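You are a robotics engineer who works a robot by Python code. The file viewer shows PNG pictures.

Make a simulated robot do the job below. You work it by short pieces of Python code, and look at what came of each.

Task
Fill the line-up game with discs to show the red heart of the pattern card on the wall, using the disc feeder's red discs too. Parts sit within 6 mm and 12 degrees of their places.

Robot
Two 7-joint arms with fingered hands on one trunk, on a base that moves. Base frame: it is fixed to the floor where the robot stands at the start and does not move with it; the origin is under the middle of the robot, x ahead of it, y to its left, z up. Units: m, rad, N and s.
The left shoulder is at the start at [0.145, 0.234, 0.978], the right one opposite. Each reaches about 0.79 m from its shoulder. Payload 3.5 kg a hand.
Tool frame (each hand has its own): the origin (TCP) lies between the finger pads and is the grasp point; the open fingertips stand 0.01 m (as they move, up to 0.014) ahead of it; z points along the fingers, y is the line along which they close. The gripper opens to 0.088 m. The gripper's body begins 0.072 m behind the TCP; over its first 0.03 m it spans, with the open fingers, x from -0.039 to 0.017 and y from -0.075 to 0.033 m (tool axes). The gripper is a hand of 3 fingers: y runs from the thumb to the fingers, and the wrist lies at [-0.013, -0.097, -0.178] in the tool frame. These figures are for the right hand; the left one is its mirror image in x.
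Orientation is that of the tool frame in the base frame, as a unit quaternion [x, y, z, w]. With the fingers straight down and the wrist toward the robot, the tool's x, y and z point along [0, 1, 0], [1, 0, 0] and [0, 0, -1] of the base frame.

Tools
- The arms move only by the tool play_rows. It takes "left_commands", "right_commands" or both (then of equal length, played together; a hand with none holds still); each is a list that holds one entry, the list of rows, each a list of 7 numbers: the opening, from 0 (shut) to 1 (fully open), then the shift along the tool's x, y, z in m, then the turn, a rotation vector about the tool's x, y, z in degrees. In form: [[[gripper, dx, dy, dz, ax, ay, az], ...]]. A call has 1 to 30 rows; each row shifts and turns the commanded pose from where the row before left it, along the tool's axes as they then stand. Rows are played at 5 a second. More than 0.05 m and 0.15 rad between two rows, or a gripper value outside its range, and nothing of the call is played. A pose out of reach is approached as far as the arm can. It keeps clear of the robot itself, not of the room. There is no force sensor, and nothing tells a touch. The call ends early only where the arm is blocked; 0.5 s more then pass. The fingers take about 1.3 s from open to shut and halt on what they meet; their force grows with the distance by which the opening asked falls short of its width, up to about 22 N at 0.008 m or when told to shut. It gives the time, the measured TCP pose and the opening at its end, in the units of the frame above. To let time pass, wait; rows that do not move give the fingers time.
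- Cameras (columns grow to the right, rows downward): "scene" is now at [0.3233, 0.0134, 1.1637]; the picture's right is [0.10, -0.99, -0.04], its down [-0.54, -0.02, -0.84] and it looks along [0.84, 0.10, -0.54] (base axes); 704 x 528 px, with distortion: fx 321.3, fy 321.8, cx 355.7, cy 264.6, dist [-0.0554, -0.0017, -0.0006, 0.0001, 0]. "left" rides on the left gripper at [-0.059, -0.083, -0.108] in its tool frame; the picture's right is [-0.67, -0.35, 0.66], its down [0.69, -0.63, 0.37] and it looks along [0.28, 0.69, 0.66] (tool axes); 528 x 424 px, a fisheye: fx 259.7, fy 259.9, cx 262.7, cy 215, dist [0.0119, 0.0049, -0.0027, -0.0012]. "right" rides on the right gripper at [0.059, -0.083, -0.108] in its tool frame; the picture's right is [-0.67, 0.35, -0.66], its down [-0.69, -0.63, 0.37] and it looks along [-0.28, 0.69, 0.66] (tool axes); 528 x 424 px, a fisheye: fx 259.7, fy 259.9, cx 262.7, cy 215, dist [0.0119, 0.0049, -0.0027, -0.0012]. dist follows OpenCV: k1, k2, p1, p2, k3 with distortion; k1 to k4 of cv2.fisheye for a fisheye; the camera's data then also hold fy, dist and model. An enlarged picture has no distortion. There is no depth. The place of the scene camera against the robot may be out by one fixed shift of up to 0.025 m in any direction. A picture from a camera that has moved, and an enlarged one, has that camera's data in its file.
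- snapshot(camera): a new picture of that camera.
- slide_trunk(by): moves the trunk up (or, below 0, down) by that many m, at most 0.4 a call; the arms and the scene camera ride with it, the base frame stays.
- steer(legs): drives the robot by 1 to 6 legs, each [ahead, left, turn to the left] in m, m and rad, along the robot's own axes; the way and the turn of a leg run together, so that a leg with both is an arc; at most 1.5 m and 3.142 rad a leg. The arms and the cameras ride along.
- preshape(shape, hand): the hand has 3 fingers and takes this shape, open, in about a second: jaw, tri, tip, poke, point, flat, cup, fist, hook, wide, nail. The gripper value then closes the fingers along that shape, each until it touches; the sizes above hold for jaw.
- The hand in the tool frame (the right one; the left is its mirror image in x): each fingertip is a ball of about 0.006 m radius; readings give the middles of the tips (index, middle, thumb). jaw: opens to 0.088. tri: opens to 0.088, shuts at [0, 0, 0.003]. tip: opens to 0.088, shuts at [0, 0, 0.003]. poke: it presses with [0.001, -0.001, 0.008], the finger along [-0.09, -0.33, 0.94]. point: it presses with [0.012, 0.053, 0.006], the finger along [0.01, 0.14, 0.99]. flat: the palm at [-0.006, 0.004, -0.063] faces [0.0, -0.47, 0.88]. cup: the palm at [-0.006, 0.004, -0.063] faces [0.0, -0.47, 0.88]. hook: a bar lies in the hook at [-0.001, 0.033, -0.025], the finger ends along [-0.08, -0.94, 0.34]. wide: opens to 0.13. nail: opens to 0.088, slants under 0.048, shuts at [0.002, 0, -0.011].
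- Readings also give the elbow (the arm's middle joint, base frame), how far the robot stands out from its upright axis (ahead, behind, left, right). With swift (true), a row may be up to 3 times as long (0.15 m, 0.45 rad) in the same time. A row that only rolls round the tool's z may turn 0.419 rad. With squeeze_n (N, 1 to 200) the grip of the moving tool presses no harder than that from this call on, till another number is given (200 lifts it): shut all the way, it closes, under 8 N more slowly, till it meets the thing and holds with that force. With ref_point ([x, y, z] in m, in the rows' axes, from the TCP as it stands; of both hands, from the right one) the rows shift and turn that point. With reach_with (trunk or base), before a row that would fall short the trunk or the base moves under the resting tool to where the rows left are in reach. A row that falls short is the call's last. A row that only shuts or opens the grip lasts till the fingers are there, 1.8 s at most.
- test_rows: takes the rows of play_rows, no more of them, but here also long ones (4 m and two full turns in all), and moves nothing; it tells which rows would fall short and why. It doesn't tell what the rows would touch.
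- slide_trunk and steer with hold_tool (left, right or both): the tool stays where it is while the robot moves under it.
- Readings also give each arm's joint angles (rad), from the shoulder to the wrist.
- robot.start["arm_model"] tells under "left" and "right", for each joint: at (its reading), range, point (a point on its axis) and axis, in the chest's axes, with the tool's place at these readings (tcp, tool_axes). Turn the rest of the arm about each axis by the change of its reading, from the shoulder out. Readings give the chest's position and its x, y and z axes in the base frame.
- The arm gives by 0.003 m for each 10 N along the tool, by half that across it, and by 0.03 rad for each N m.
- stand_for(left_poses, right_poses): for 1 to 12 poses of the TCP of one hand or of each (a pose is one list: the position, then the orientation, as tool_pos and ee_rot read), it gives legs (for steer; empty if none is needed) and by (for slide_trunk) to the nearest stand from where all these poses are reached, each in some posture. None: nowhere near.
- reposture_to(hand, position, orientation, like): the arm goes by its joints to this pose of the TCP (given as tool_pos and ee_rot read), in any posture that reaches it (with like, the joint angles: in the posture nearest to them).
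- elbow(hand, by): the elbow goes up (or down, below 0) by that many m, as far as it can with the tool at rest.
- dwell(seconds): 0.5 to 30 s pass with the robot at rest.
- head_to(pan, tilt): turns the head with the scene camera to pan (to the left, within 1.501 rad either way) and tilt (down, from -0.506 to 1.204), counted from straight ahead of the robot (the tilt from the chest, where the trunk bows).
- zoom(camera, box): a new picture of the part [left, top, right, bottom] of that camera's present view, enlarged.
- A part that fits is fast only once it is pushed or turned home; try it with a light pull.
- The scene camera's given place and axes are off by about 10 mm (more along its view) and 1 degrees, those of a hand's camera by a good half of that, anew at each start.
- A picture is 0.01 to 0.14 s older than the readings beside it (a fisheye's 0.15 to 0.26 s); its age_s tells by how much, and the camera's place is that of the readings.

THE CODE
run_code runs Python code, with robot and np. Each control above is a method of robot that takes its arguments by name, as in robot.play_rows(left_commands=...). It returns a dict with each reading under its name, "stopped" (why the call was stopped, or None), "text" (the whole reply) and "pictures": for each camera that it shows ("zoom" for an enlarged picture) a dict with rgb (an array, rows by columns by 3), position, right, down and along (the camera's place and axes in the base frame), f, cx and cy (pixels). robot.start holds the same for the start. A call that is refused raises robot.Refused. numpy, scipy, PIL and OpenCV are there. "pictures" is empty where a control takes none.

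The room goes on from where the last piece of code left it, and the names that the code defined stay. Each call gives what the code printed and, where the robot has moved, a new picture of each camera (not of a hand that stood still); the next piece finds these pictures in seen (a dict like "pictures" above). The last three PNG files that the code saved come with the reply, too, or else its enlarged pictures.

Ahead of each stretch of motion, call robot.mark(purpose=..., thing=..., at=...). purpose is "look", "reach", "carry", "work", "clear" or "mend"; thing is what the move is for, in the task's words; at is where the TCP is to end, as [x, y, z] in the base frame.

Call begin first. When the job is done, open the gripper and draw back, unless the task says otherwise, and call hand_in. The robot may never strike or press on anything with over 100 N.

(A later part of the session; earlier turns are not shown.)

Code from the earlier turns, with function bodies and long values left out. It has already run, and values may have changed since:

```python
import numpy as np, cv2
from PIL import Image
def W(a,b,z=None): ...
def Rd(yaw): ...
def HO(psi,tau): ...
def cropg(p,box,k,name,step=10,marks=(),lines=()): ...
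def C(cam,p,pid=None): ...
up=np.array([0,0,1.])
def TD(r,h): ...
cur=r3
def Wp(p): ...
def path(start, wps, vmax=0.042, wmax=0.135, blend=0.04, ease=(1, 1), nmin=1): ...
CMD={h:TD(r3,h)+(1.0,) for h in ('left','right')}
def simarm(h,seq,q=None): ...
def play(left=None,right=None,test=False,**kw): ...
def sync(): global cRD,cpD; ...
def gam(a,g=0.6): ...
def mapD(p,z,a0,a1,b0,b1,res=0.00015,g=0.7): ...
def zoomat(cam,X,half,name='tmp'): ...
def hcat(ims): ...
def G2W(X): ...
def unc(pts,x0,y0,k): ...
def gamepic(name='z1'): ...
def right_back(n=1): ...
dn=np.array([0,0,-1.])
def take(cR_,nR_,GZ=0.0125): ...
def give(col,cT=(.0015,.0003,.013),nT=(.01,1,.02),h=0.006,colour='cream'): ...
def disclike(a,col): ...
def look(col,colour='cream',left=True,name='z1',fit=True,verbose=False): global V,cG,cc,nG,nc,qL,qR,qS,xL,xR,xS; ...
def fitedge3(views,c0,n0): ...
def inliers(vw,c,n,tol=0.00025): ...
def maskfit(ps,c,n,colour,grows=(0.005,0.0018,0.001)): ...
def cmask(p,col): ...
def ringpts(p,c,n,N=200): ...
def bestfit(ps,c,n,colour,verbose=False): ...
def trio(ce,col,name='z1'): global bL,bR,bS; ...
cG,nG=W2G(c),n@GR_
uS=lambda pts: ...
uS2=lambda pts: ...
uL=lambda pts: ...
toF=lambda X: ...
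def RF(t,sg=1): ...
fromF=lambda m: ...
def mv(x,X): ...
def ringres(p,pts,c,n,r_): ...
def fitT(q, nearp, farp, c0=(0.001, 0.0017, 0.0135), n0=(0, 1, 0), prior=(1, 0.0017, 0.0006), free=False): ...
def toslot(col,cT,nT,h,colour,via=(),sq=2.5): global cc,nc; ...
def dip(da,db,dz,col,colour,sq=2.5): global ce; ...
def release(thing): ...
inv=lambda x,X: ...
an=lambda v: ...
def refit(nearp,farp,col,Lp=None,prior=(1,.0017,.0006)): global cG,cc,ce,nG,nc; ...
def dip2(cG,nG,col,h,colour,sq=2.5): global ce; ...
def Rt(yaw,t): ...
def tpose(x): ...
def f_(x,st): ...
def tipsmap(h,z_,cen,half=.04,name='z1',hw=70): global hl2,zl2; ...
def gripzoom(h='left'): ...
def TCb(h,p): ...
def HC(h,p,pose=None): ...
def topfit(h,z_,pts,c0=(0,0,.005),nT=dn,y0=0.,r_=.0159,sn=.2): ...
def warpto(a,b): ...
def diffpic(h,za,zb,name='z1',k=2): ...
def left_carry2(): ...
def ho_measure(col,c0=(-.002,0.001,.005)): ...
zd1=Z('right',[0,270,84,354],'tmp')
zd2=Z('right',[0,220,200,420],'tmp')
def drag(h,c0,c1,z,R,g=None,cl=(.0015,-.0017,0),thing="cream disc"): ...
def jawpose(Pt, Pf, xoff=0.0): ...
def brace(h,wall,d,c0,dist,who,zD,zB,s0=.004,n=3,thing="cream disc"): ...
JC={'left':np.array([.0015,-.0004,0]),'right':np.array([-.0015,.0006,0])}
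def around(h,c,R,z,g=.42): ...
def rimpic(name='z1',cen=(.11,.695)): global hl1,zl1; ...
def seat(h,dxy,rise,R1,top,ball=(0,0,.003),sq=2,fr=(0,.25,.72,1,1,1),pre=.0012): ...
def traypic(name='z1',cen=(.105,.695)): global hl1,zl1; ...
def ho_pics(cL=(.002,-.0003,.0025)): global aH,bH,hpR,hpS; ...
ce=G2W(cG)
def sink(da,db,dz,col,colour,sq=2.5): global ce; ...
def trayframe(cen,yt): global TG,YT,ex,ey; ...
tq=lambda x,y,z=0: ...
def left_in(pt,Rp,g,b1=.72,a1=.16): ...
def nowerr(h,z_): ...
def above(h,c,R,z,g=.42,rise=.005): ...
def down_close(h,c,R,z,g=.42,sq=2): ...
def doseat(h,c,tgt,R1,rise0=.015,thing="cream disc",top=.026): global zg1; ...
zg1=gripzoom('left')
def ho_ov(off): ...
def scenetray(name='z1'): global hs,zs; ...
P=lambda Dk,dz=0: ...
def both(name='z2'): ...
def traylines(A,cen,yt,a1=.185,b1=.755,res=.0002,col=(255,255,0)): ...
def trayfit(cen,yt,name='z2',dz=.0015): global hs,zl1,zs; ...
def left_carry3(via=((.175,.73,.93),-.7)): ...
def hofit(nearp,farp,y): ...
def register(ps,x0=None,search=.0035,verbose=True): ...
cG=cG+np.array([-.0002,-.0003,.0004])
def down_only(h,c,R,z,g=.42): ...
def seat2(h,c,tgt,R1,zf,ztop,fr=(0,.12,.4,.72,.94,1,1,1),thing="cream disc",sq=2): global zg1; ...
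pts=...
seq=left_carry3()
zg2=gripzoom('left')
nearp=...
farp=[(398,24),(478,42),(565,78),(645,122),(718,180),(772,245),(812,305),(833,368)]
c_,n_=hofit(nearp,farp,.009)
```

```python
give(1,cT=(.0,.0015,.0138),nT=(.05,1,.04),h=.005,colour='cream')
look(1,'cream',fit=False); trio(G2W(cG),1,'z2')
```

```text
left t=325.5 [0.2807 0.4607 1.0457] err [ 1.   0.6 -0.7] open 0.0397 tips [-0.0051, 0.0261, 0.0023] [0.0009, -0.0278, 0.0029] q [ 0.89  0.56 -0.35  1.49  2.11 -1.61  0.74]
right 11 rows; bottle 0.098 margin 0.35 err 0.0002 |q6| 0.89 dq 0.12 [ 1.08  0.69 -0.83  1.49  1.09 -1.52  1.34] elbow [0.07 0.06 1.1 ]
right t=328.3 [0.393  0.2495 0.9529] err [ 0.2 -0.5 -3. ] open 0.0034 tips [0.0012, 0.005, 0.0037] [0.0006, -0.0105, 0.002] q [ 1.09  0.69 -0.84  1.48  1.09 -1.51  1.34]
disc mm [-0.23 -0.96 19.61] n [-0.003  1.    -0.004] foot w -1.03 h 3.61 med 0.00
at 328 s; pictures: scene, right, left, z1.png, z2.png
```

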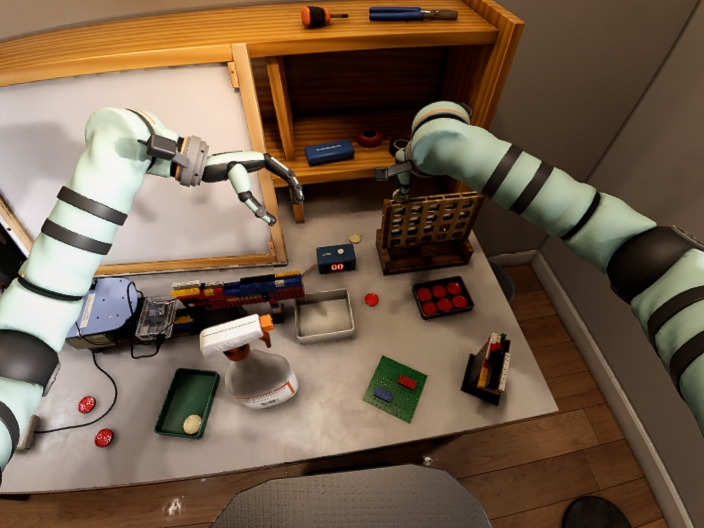

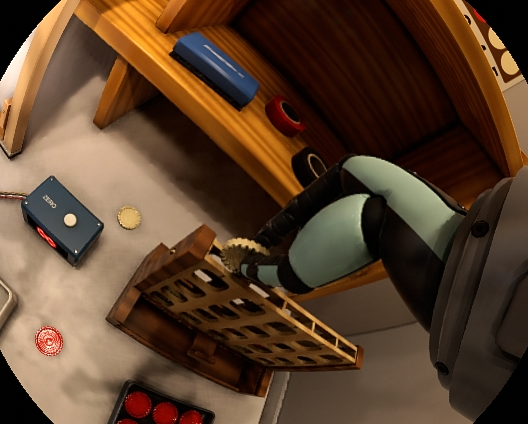

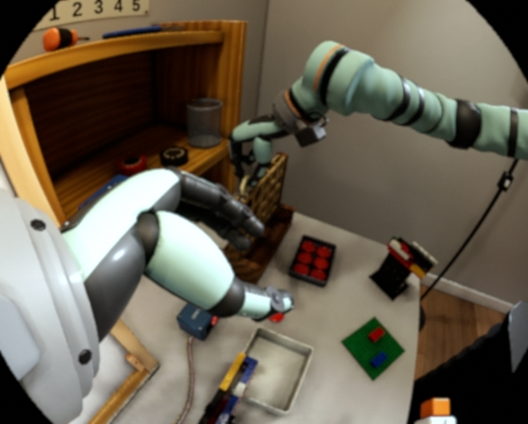

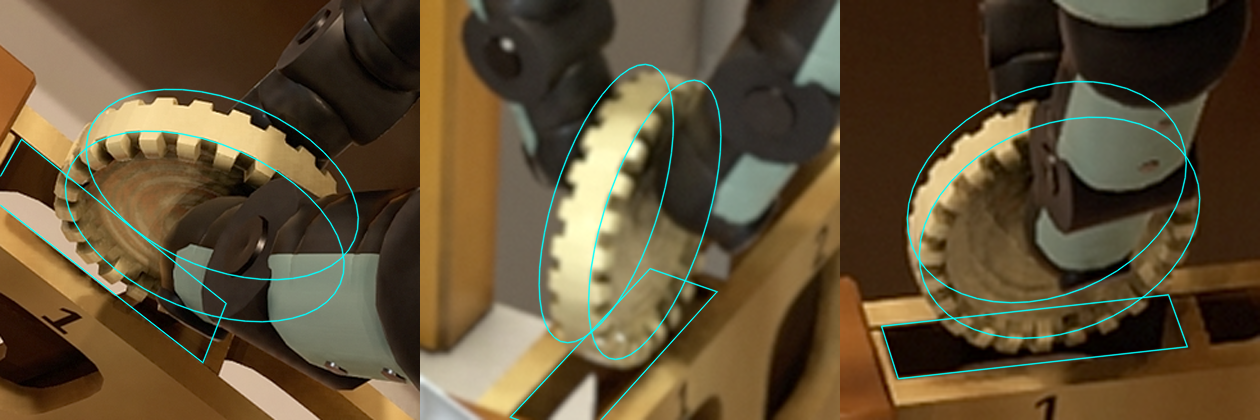

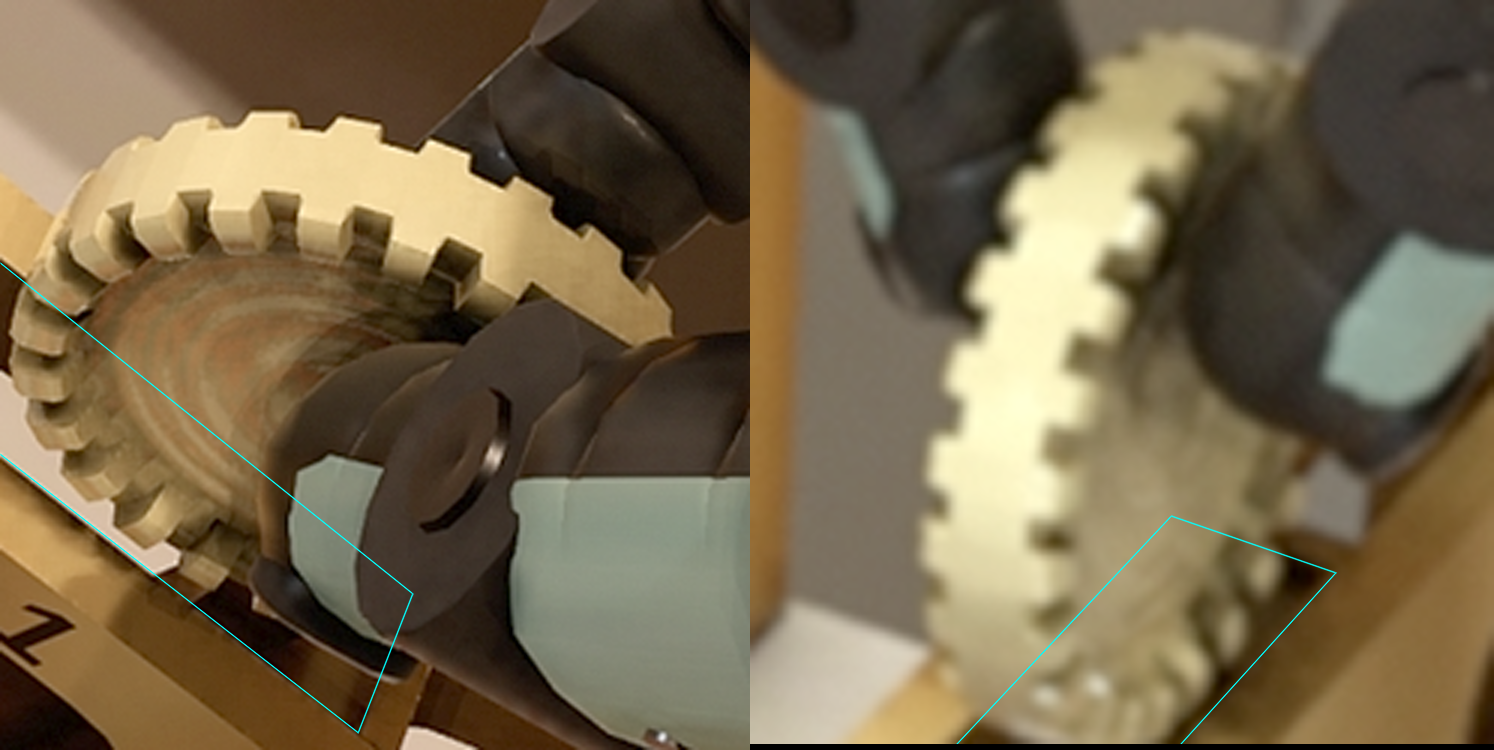

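```python
nearp=[(492,290),(407,246),(320,226),(235,217),(158,220),(95,240),(45,283),(12,335),(14,385),(33,440),(72,493),(128,540),(197,587)]
farp=[(78,185),(125,147),(192,119),(270,111),(358,119),(452,146),(535,187),(608,240),(660,300)]
Lp=[(1160,35),(1100,70),(1050,122),(1005,195),(968,280),(945,370),(927,465),(921,545),(923,620),(937,680),(1200,700),(1268,600),(1298,505)]
refit(nearp,farp,1,Lp=Lp,prior=(1,-.0003,.0006))
```

```text
c [ 0.49 -0.03 14.07] n [0.075 0.994 0.076] r 15.84 t 6.19 rms 0.72
R  u -0.80 w -2.45 n [-0.029  0.999 -0.04 ] foot w -3.09 h 3.30
RL u -0.34 w -1.74 n [-0.027  0.999 -0.043] foot w -2.42 h 2.31
at 328 s; pictures: z1.png
```

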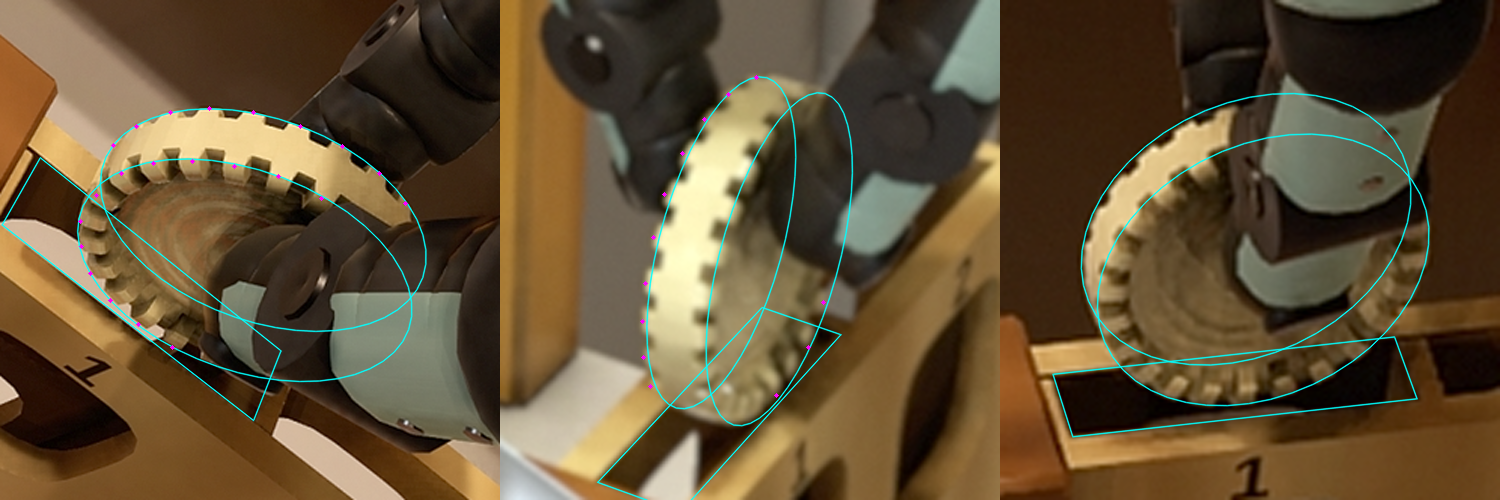

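```python
cG=cG+np.array([.0002,.0004,-.0005]); dip2(cG,nG,1,-.003,'cream')
```

```text
corr [ 1.57 -0.59 -5.82] [-0.    -0.04  -0.029]
right t=329.1 [0.394  0.2493 0.9496] err [-0.4 -0.1 -0.5] open 0.0034 tips [0.0012, 0.005, 0.0037] [0.0006, -0.0105, 0.002] q [ 1.06  0.68 -0.85  1.5   1.01 -1.5   1.39]
disc mm [-1.23 -0.81 16.72] n [-0.001  1.     0.003] foot w -0.76 h 0.72 med 0.00
at 329 s; pictures: scene, right, z1.png, z2.png
```

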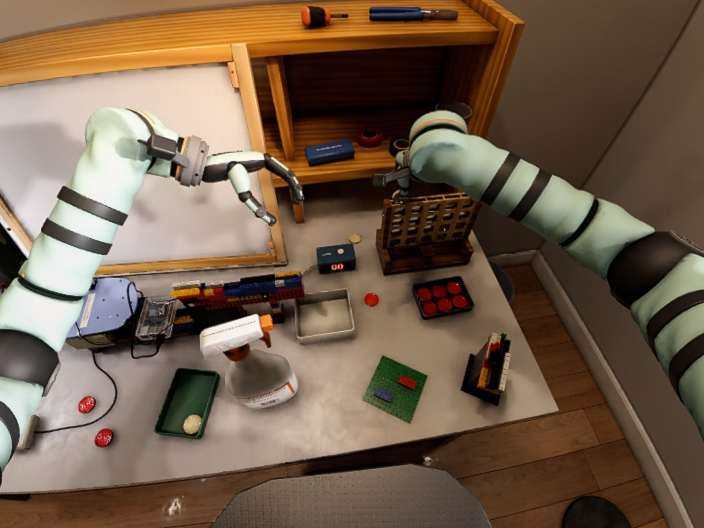

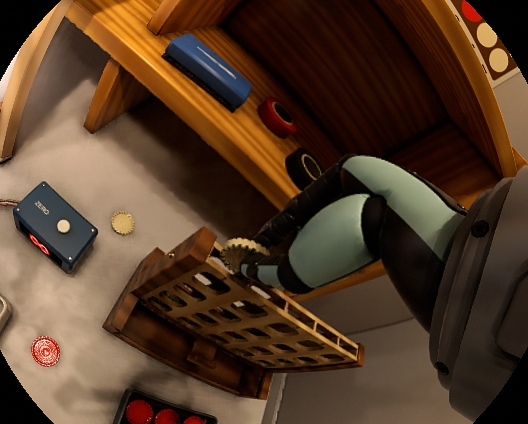

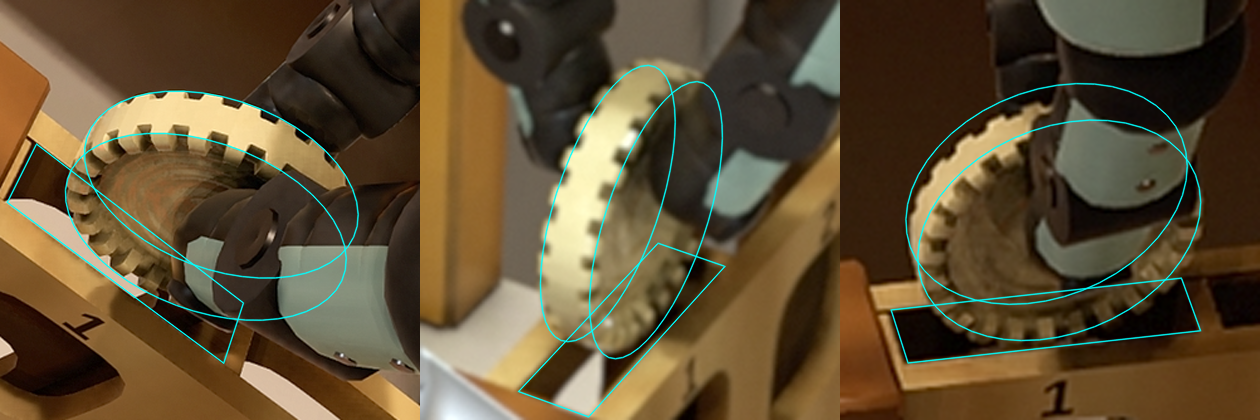

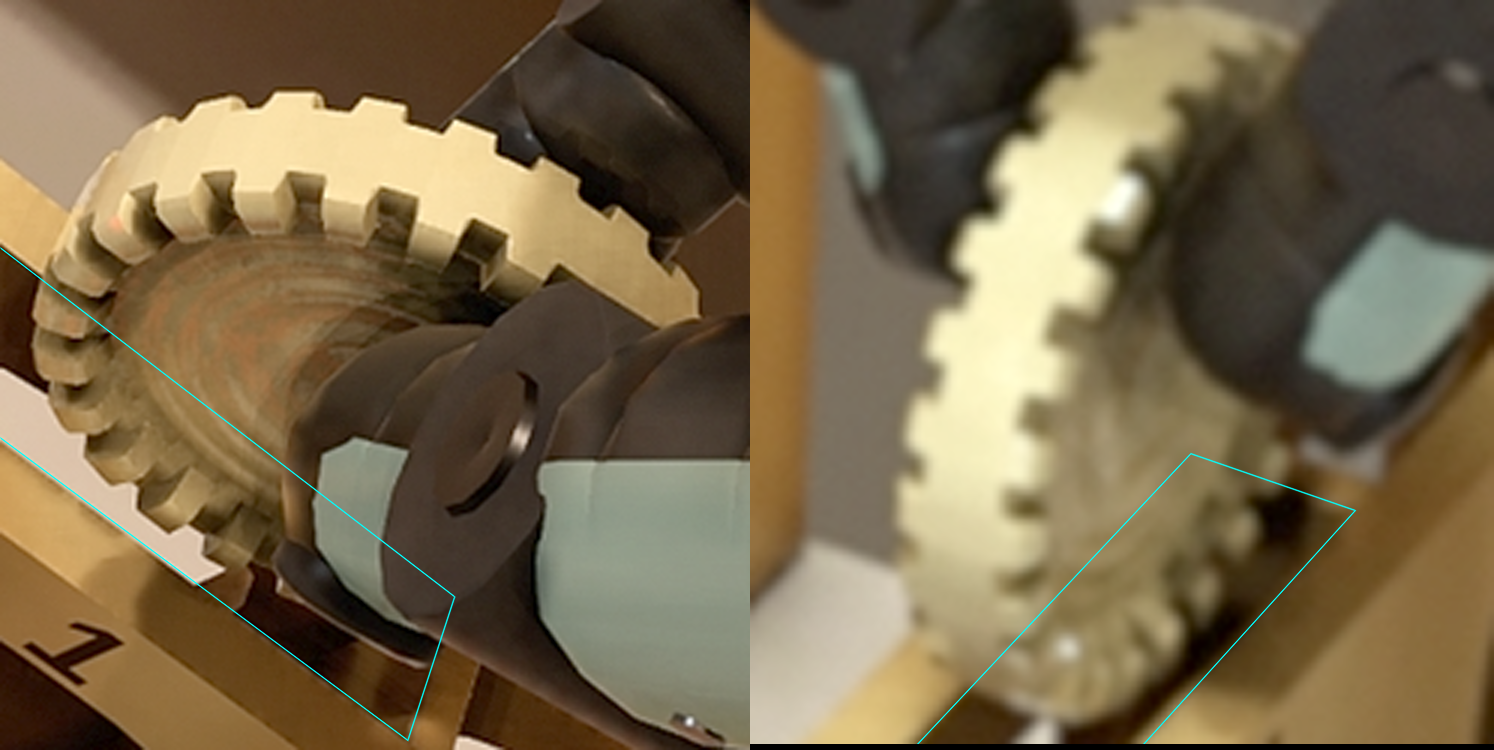

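```python
sink(.0005,-.0009,-.014,1,'cream'); trio(ce,1,'z2')
zs=zoomat('scene',W(.105,.88,.75),50); hs=C('scene',zs)
Image.fromarray(mapD(hs,.746,.03,.19,.81,.97,res=.0002,g=.6)).save('z3.png')
```

```text
right t=330.2 [0.395  0.248  0.9362] err [ 0.1 -0.6  0.1] open 0.0034 tips [0.0012, 0.005, 0.0037] [0.0006, -0.0105, 0.002] q [ 1.05  0.67 -0.86  1.48  0.98 -1.46  1.37]
disc mm [1.9  1.65 2.34] n [0.003 1.    0.002] foot w 1.68 h -13.66 med 0.00
at 330 s; pictures: scene, right, z1.png, z2.png, z3.png
```

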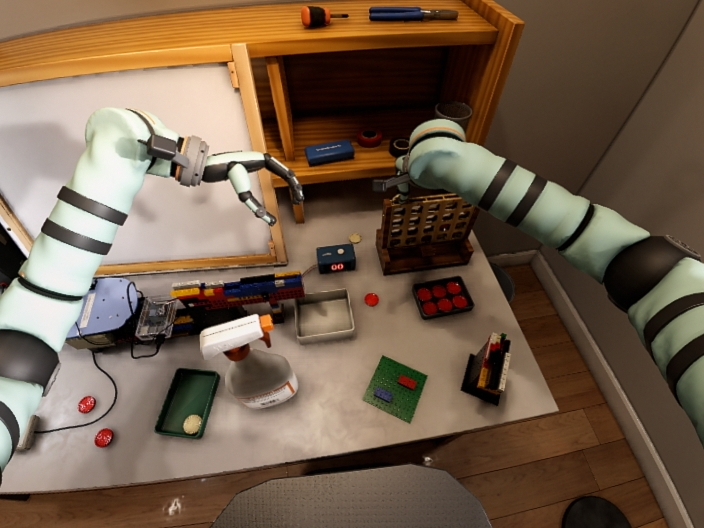

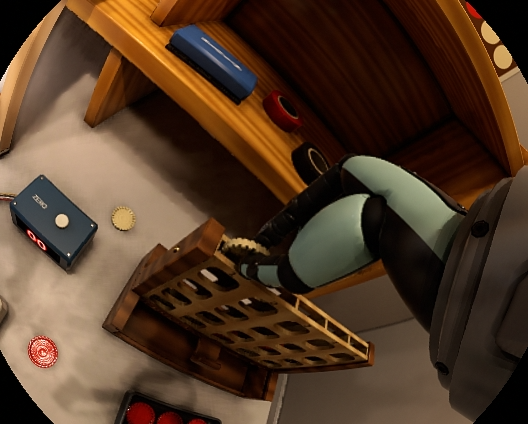

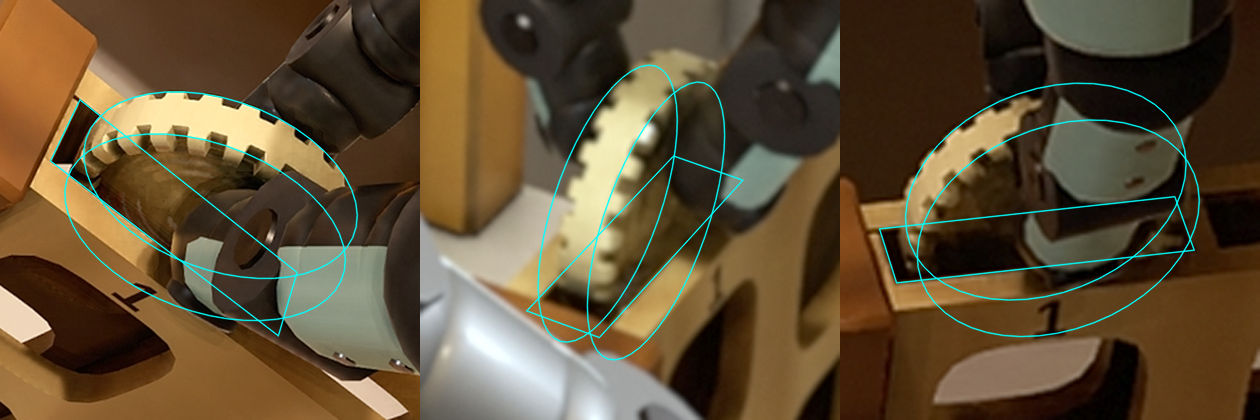

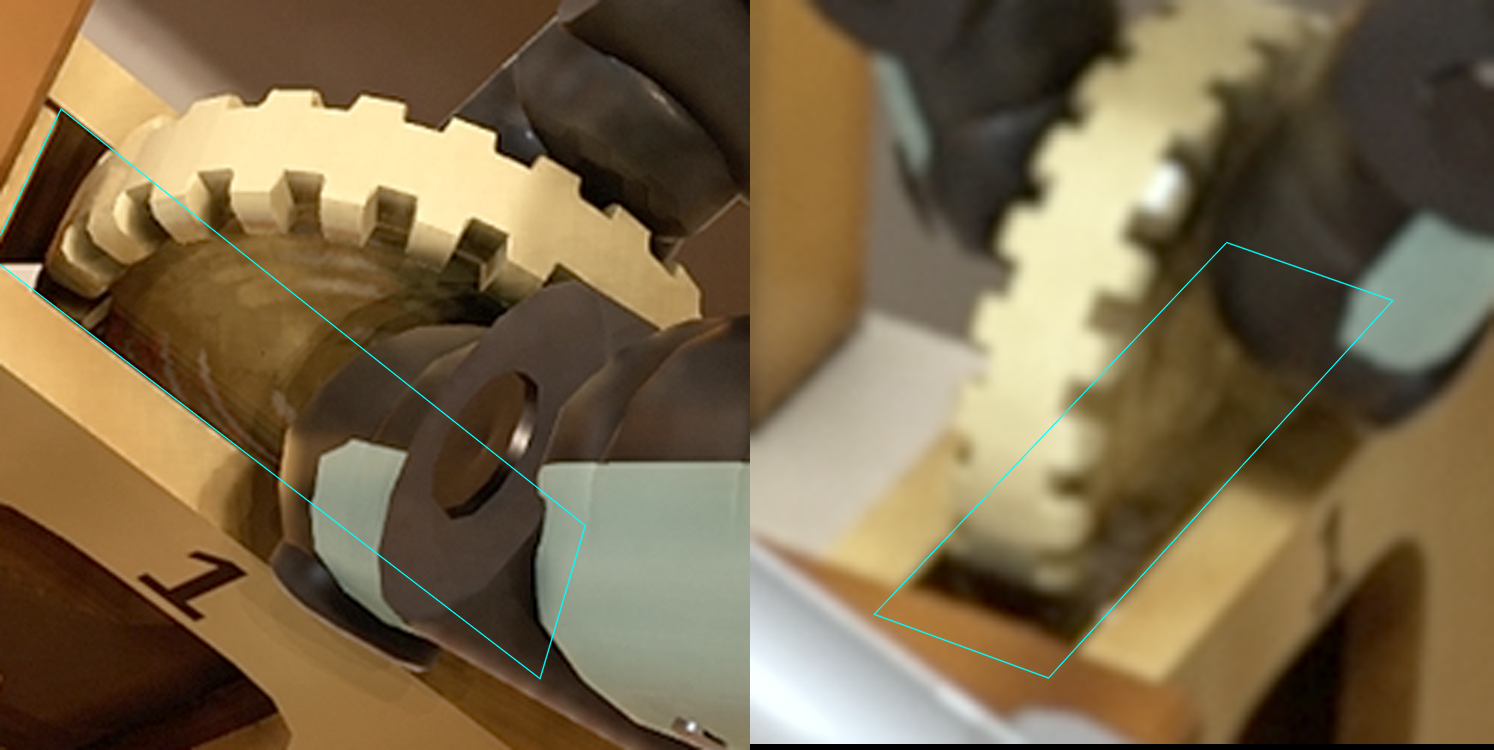

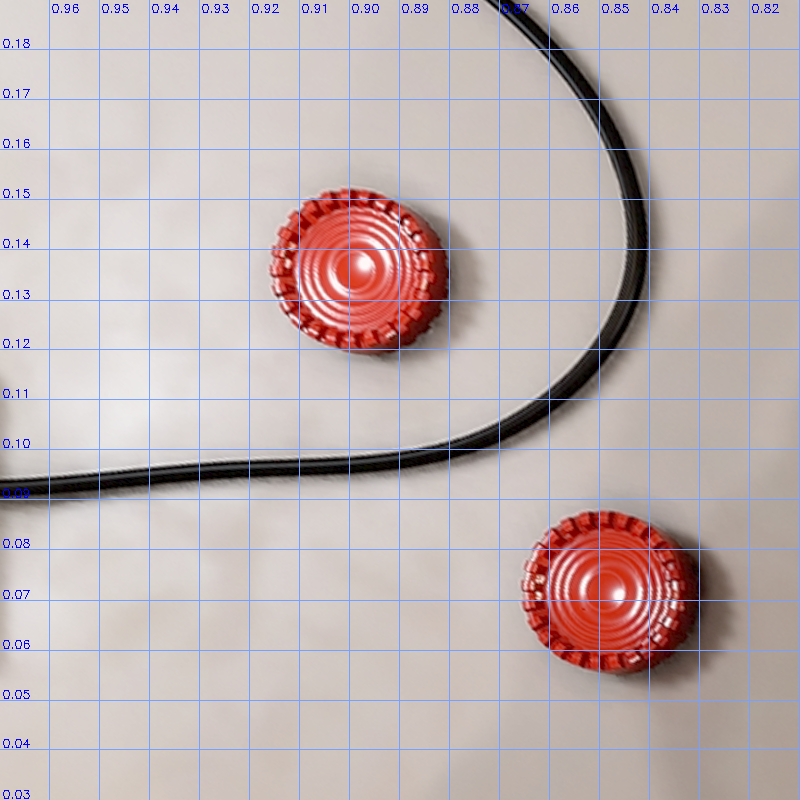

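```python
s1=release("cream disc"); play(right=s1[:2]); gamepic('z2')
c=np.array([.136,.899]); Rg=Rd(-1.0); pt=np.array([c[0],c[1],.762])-Rg@JC['left']
sync(); seqL=path(CMD['left'],[((.25,.66,1.06),HO(-.6,.3)[0],.47),((.18,.82,.93),Rd(-.9),.47),(pt+np.array([.003,-.004,.04]),Rg,.47),(pt,Rg,.47)]); simarm('left',seqL)
seqR=right_back(len(seqL)); simarm('right',seqR)
```

```text
right t=332.1 [0.3939 0.2474 0.9461] err [-1.  -1.1  2. ] open 0.0231 tips [0.0, 0.0167, 0.0019] [0.0001, -0.0181, 0.0037] q [ 1.06  0.68 -0.85  1.49  1.   -1.48  1.38]
left 17 rows; bottle 0.125 margin 0.53 err 0.0000 |q6| 1.61 dq 0.17 [-0.05  0.66  0.41  1.42  1.83 -1.75 -0.87] elbow [-0.17  0.86  0.96]
right 17 rows; bottle 0.134 margin 0.20 err 0.0001 |q6| 0.96 dq 0.08 [ 0.79  0.79 -0.7   2.31  0.72 -0.96  0.95] elbow [0.01 0.01 1.05]
at 332 s; pictures: scene, right, z2.png
```

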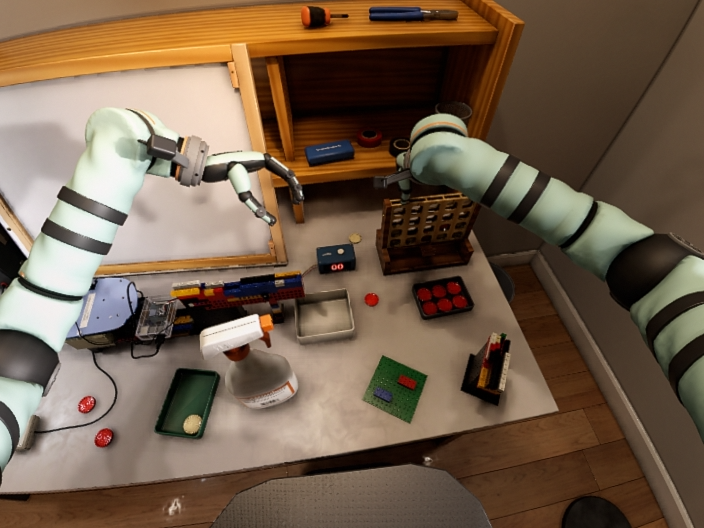

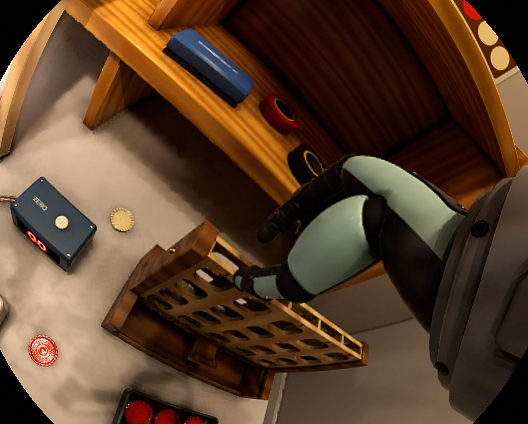

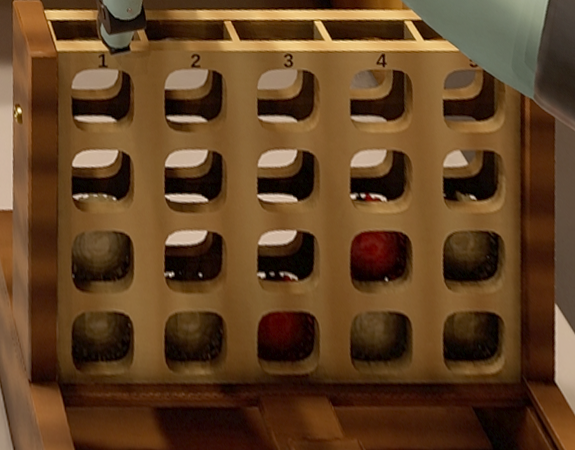

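```python
robot.mark(purpose="reach", thing="loose red disc", at=Wp((c[0],c[1],.750)))
play(left=seqL,right=seqR)
def deskpic(h,a0,a1,b0,b1,z=.746,name='z1',half=120,g=.55,res=.0002):
    global zd1,zd2
    X=W((a0+a1)/2,(b0+b1)/2,z); zd1=zoomat(h,X,half); pm,Rm=TD(cur,h); ims=[]; zd2=zoomat('scene',X,48)
    for q in (HC(h,zd1,(pm,Rm)),C('scene',zd2)):
        A=mapD(q,z,a0,a1,b0,b1,res=res,g=g)
        for t_ in cur[h+'_fingertips']:
            Y=pm+Rm@np.array(t_); cv2.circle(A,(int((b1-Y[1])/res),int((a1-Y[0])/res)),int(.0063/res),(0,255,255),1)
        ims.append(A)
    Image.fromarray(hcat(ims)).save(name+'.png'); print(nowerr(h,zd1))
deskpic('left',.04,.18,.815,.94)
```

```text
left t=336.6 [0.1342 0.8991 0.7649] err [-0.7  1.3  2.9] open 0.0396 tips [-0.005, 0.0271, 0.0035] [0.0009, -0.0278, 0.0029] q [-0.04  0.65  0.42  1.42  1.83 -1.78 -0.86]
right t=336.6 [0.2235 0.4034 1.083 ] err [-0.4 -0.2  1.5] open 0.0231 tips [0.0, 0.0167, 0.0019] [0.0001, -0.0181, 0.0037] q [ 0.8   0.8  -0.7   2.31  0.73 -0.97  0.95]
(array([-0.7,  0.6,  3.2]), array([-0.0012,  0.0033, -0.0007]))
at 337 s; pictures: scene, right, left, z1.png
```

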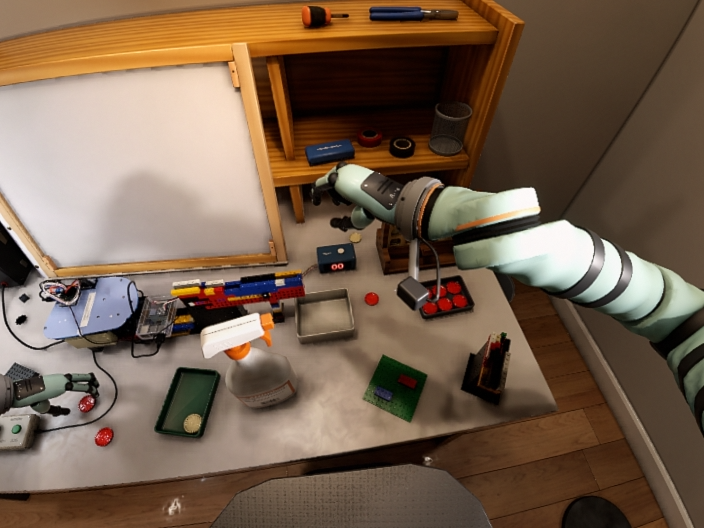

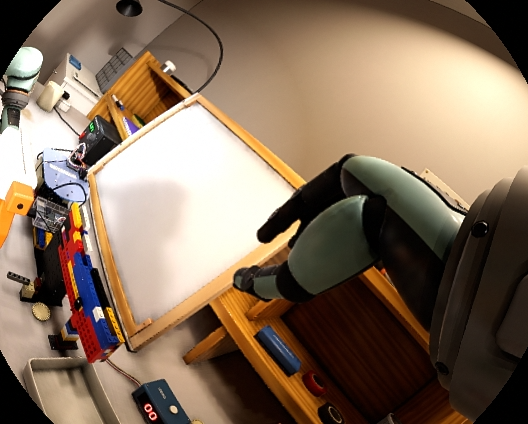

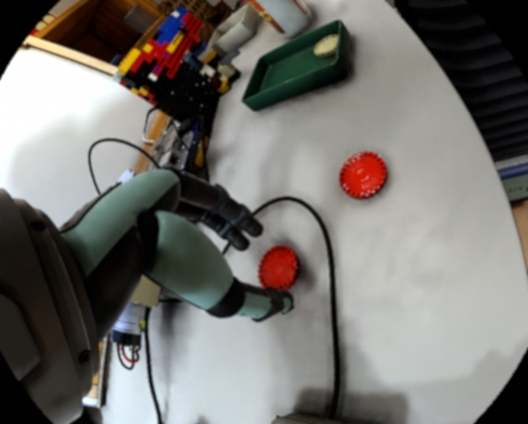

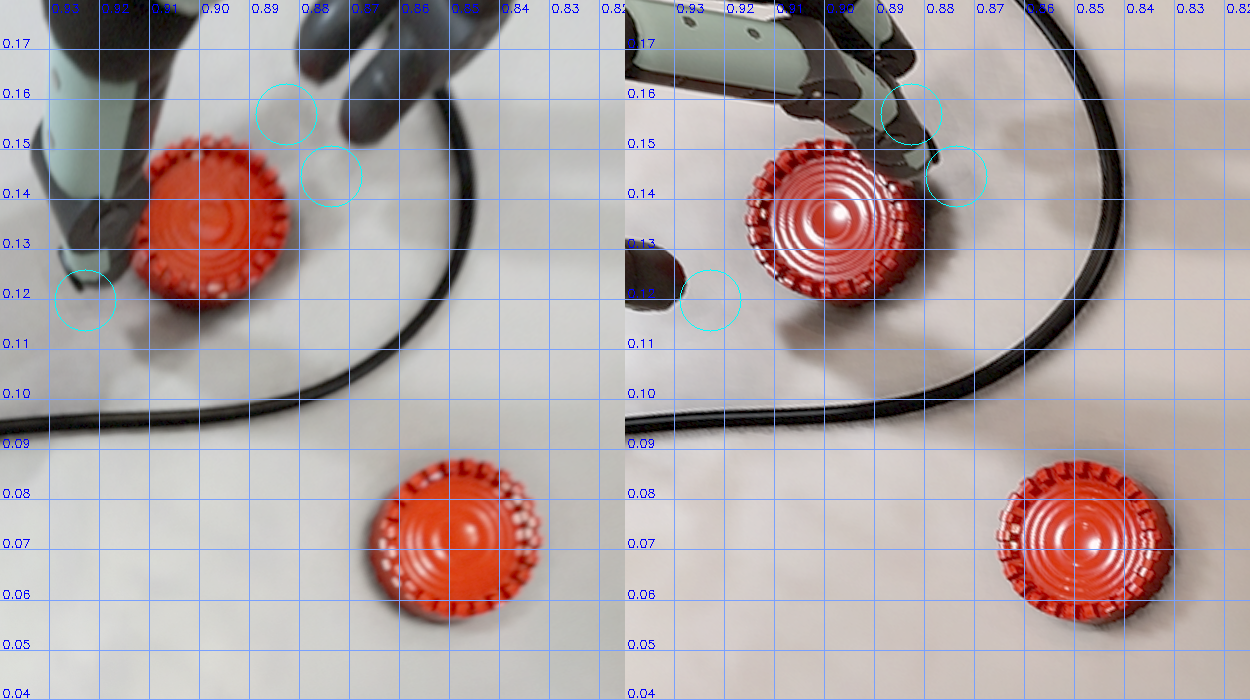

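```python
c=np.array([.137,.8972]); down_only('left',c,Rg,.7493,g=.47)
zg0=gripzoom(); Image.fromarray(cropg(dict(rgb=gam(zg0['rgb'],.55)),(0,0,528,528),2,None)).save('z2.png'); deskpic('left',.04,.18,.815,.94)
```

```text
left t=337.9 [0.1362 0.8983 0.75  ] err [0.2 2.3 0.7] open 0.0396 tips [-0.005, 0.0271, 0.0035] [0.0009, -0.0278, 0.0029] q [-0.02  0.63  0.42  1.38  1.8  -1.75 -0.9 ]
(array([1.4, 2.1, 2.6]), array([-0.0004,  0.0011, -0.0001]))
at 338 s; pictures: scene, left, z2.png, z1.png
```

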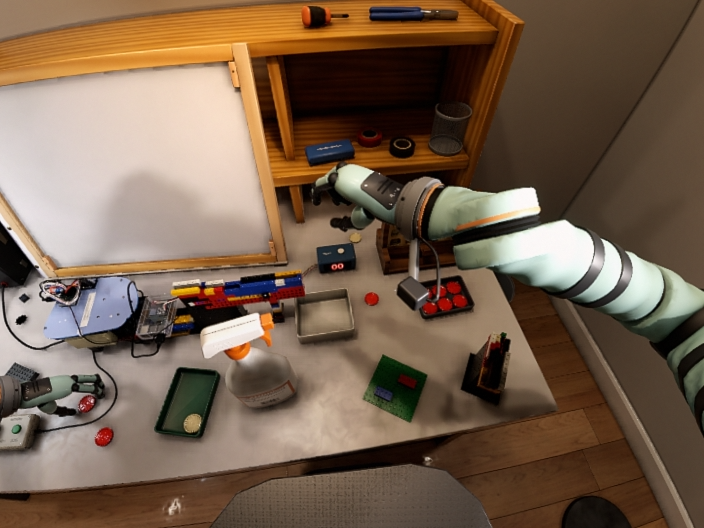

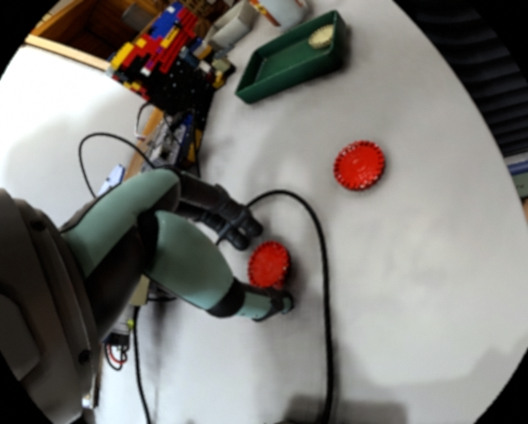

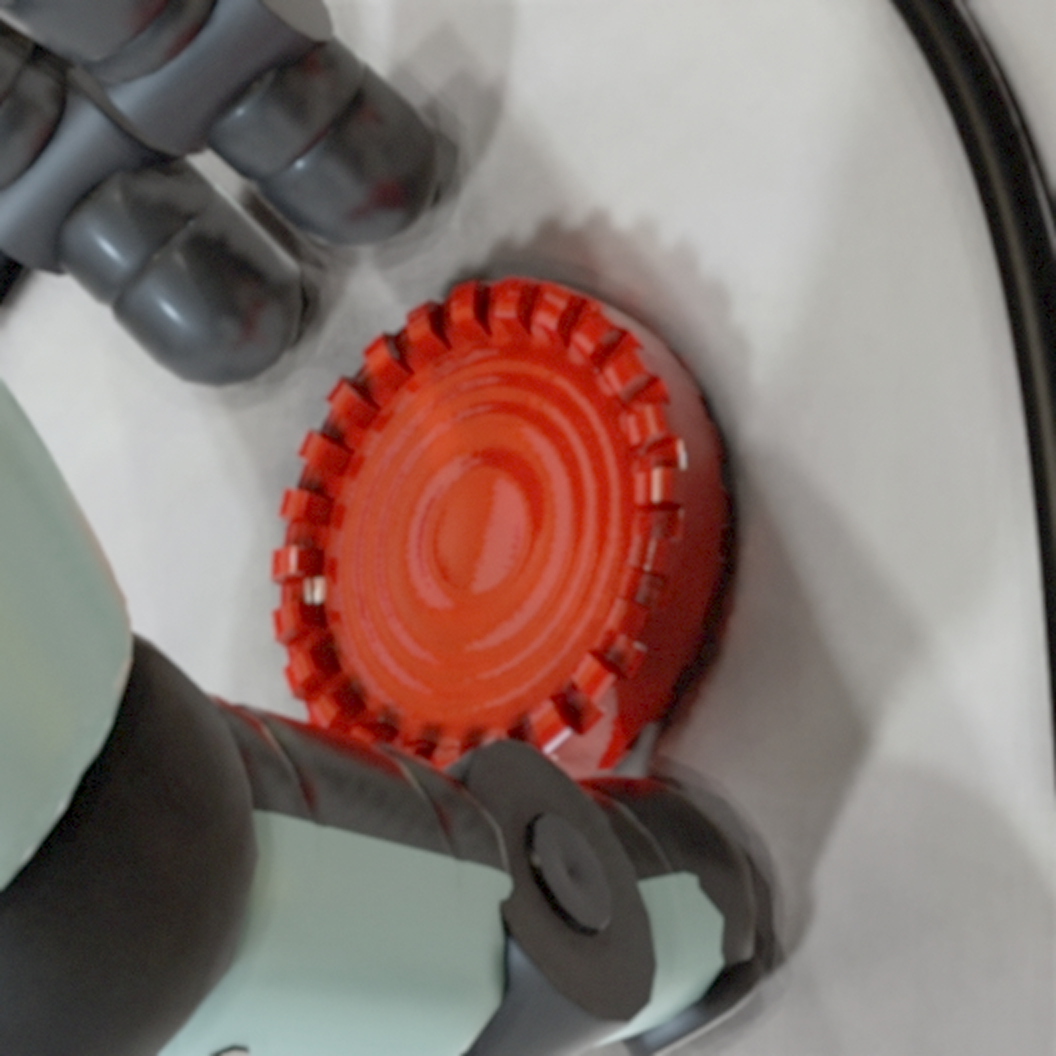

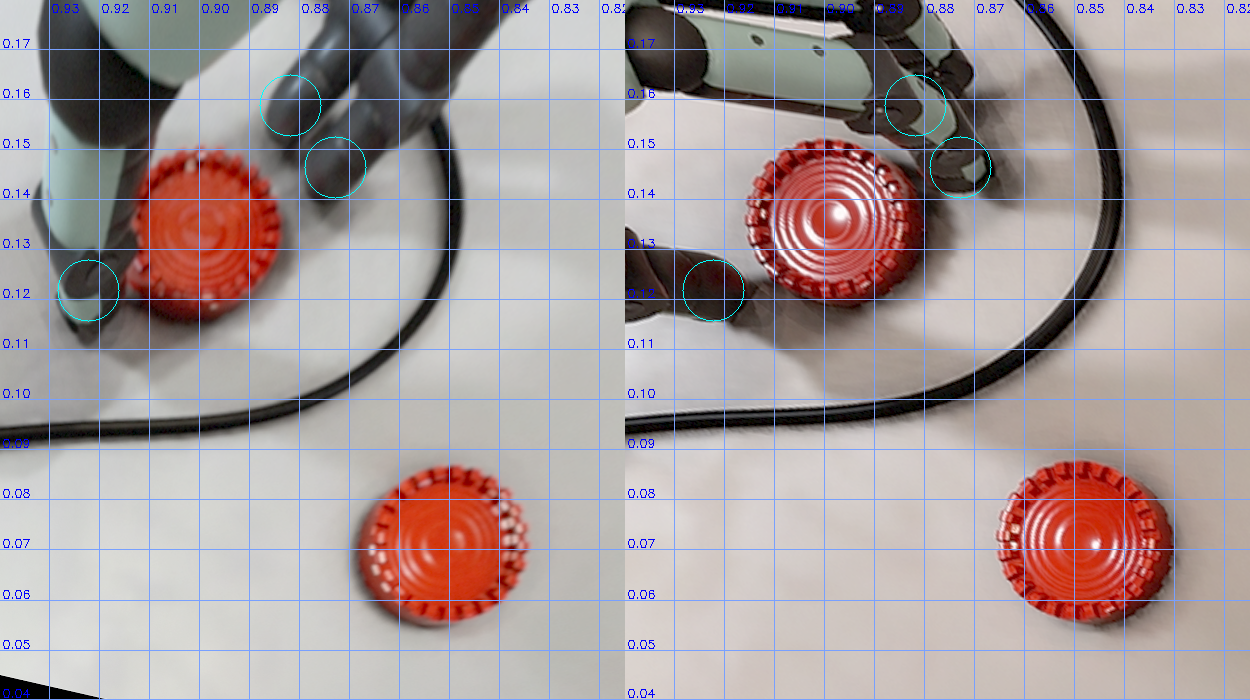

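```python
p0,R0,_=CMD['left']
play(left=[(p0,R0,0)]*2+[(p0+up*.0004,R0,0)],squeeze_n=2); print(cur['left_fingertips'])
zg0=gripzoom(); Image.fromarray(cropg(dict(rgb=gam(zg0['rgb'],.55)),(0,0,528,528),2,None)).save('z2.png'); deskpic('left',.04,.18,.815,.94)
```

```text
left t=339.0 [0.1359 0.8982 0.7497] err [-0.1  2.1  0. ] open 0.0271 tips [-0.0045, 0.0186, 0.0033] [0.0003, -0.0212, 0.0036] q [-0.02  0.63  0.42  1.38  1.8  -1.75 -0.9 ]
[[-0.0045, 0.0186, 0.0033], [0.01, 0.0193, 0.0025], [0.0003, -0.0212, 0.0036]]
(array([1.1, 2. , 2. ]), array([-0.0003,  0.0021, -0.0002]))
at 339 s; pictures: scene, left, z2.png, z1.png
```

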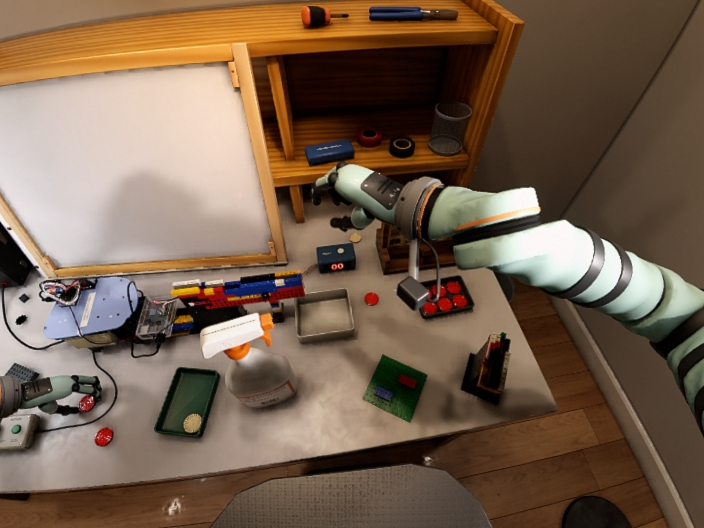

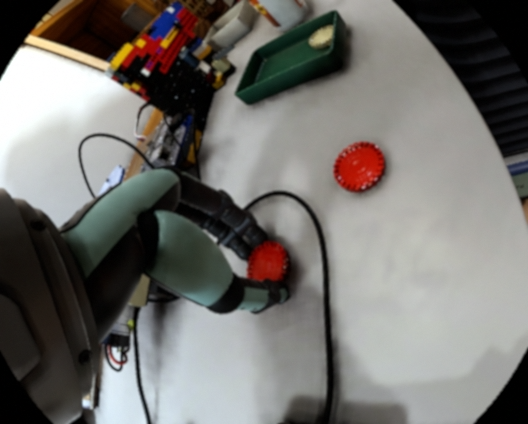

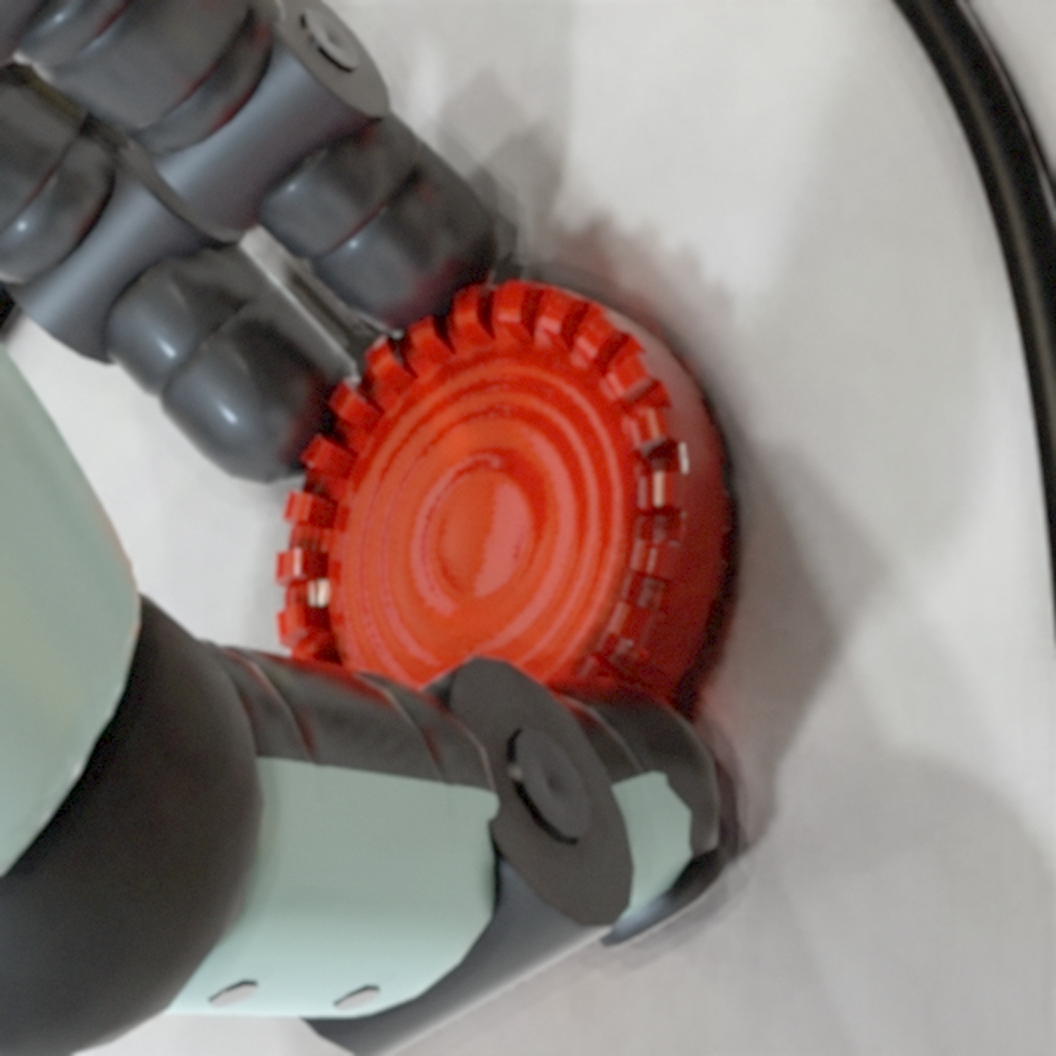

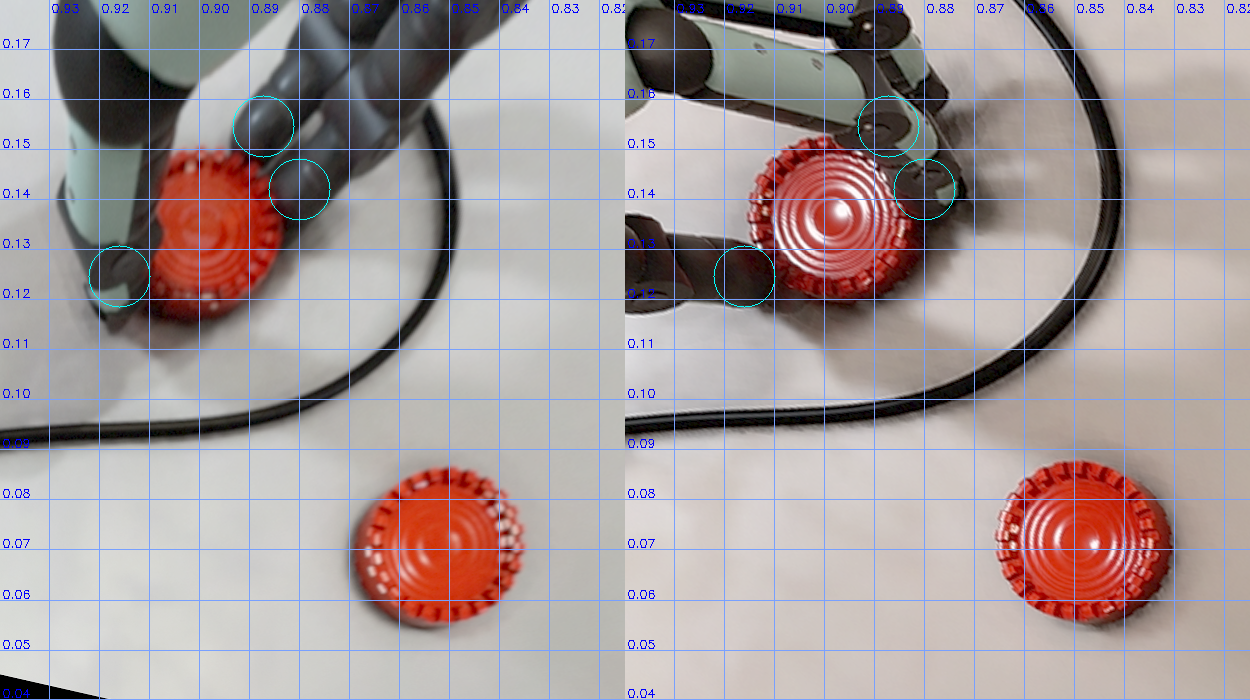

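```python
pts=[(278,568),(278,628),(286,505),(307,446),(333,392),(368,347),(411,314),(457,291),(503,283),(548,287),(587,304),(640,352),(661,415),(676,485)]
c_,n_=topfit('left',zg0,unc(pts,0,0,2),c0=(0,-.001,.007),nT=dn,y0=-.001,sn=.01)
assert c_[2]<.0085
p0,R0,_=CMD['left']; B0=p0+R0@np.array([c_[0],c_[1],.003]); THING='red disc'
seat2('left',c_,B0[:2]+np.array([-.0652,-.0492]),R0,.7512,.7645,thing="red disc")
```

```text
disc in tool [ 0.67 -0.97  7.57] [ 0.003 -0.01  -1.   ] r 15.82 rms 0.82
left t=341.0 [0.0712 0.8481 0.7522] err [0.4 1.3 1. ] open 0.0273 tips [-0.0045, 0.0186, 0.0033] [0.0001, -0.0208, 0.0023] q [-0.26  0.52  0.42  1.71  1.76 -1.71 -0.82]
[[-0.0045, 0.0186, 0.0033], [0.01, 0.0193, 0.0025], [0.0001, -0.0208, 0.0023]]
(array([2.1, 0. , 1.9]), array([-0.0012,  0.0019, -0.0001]))
at 341 s; pictures: scene, left, z1.png
```

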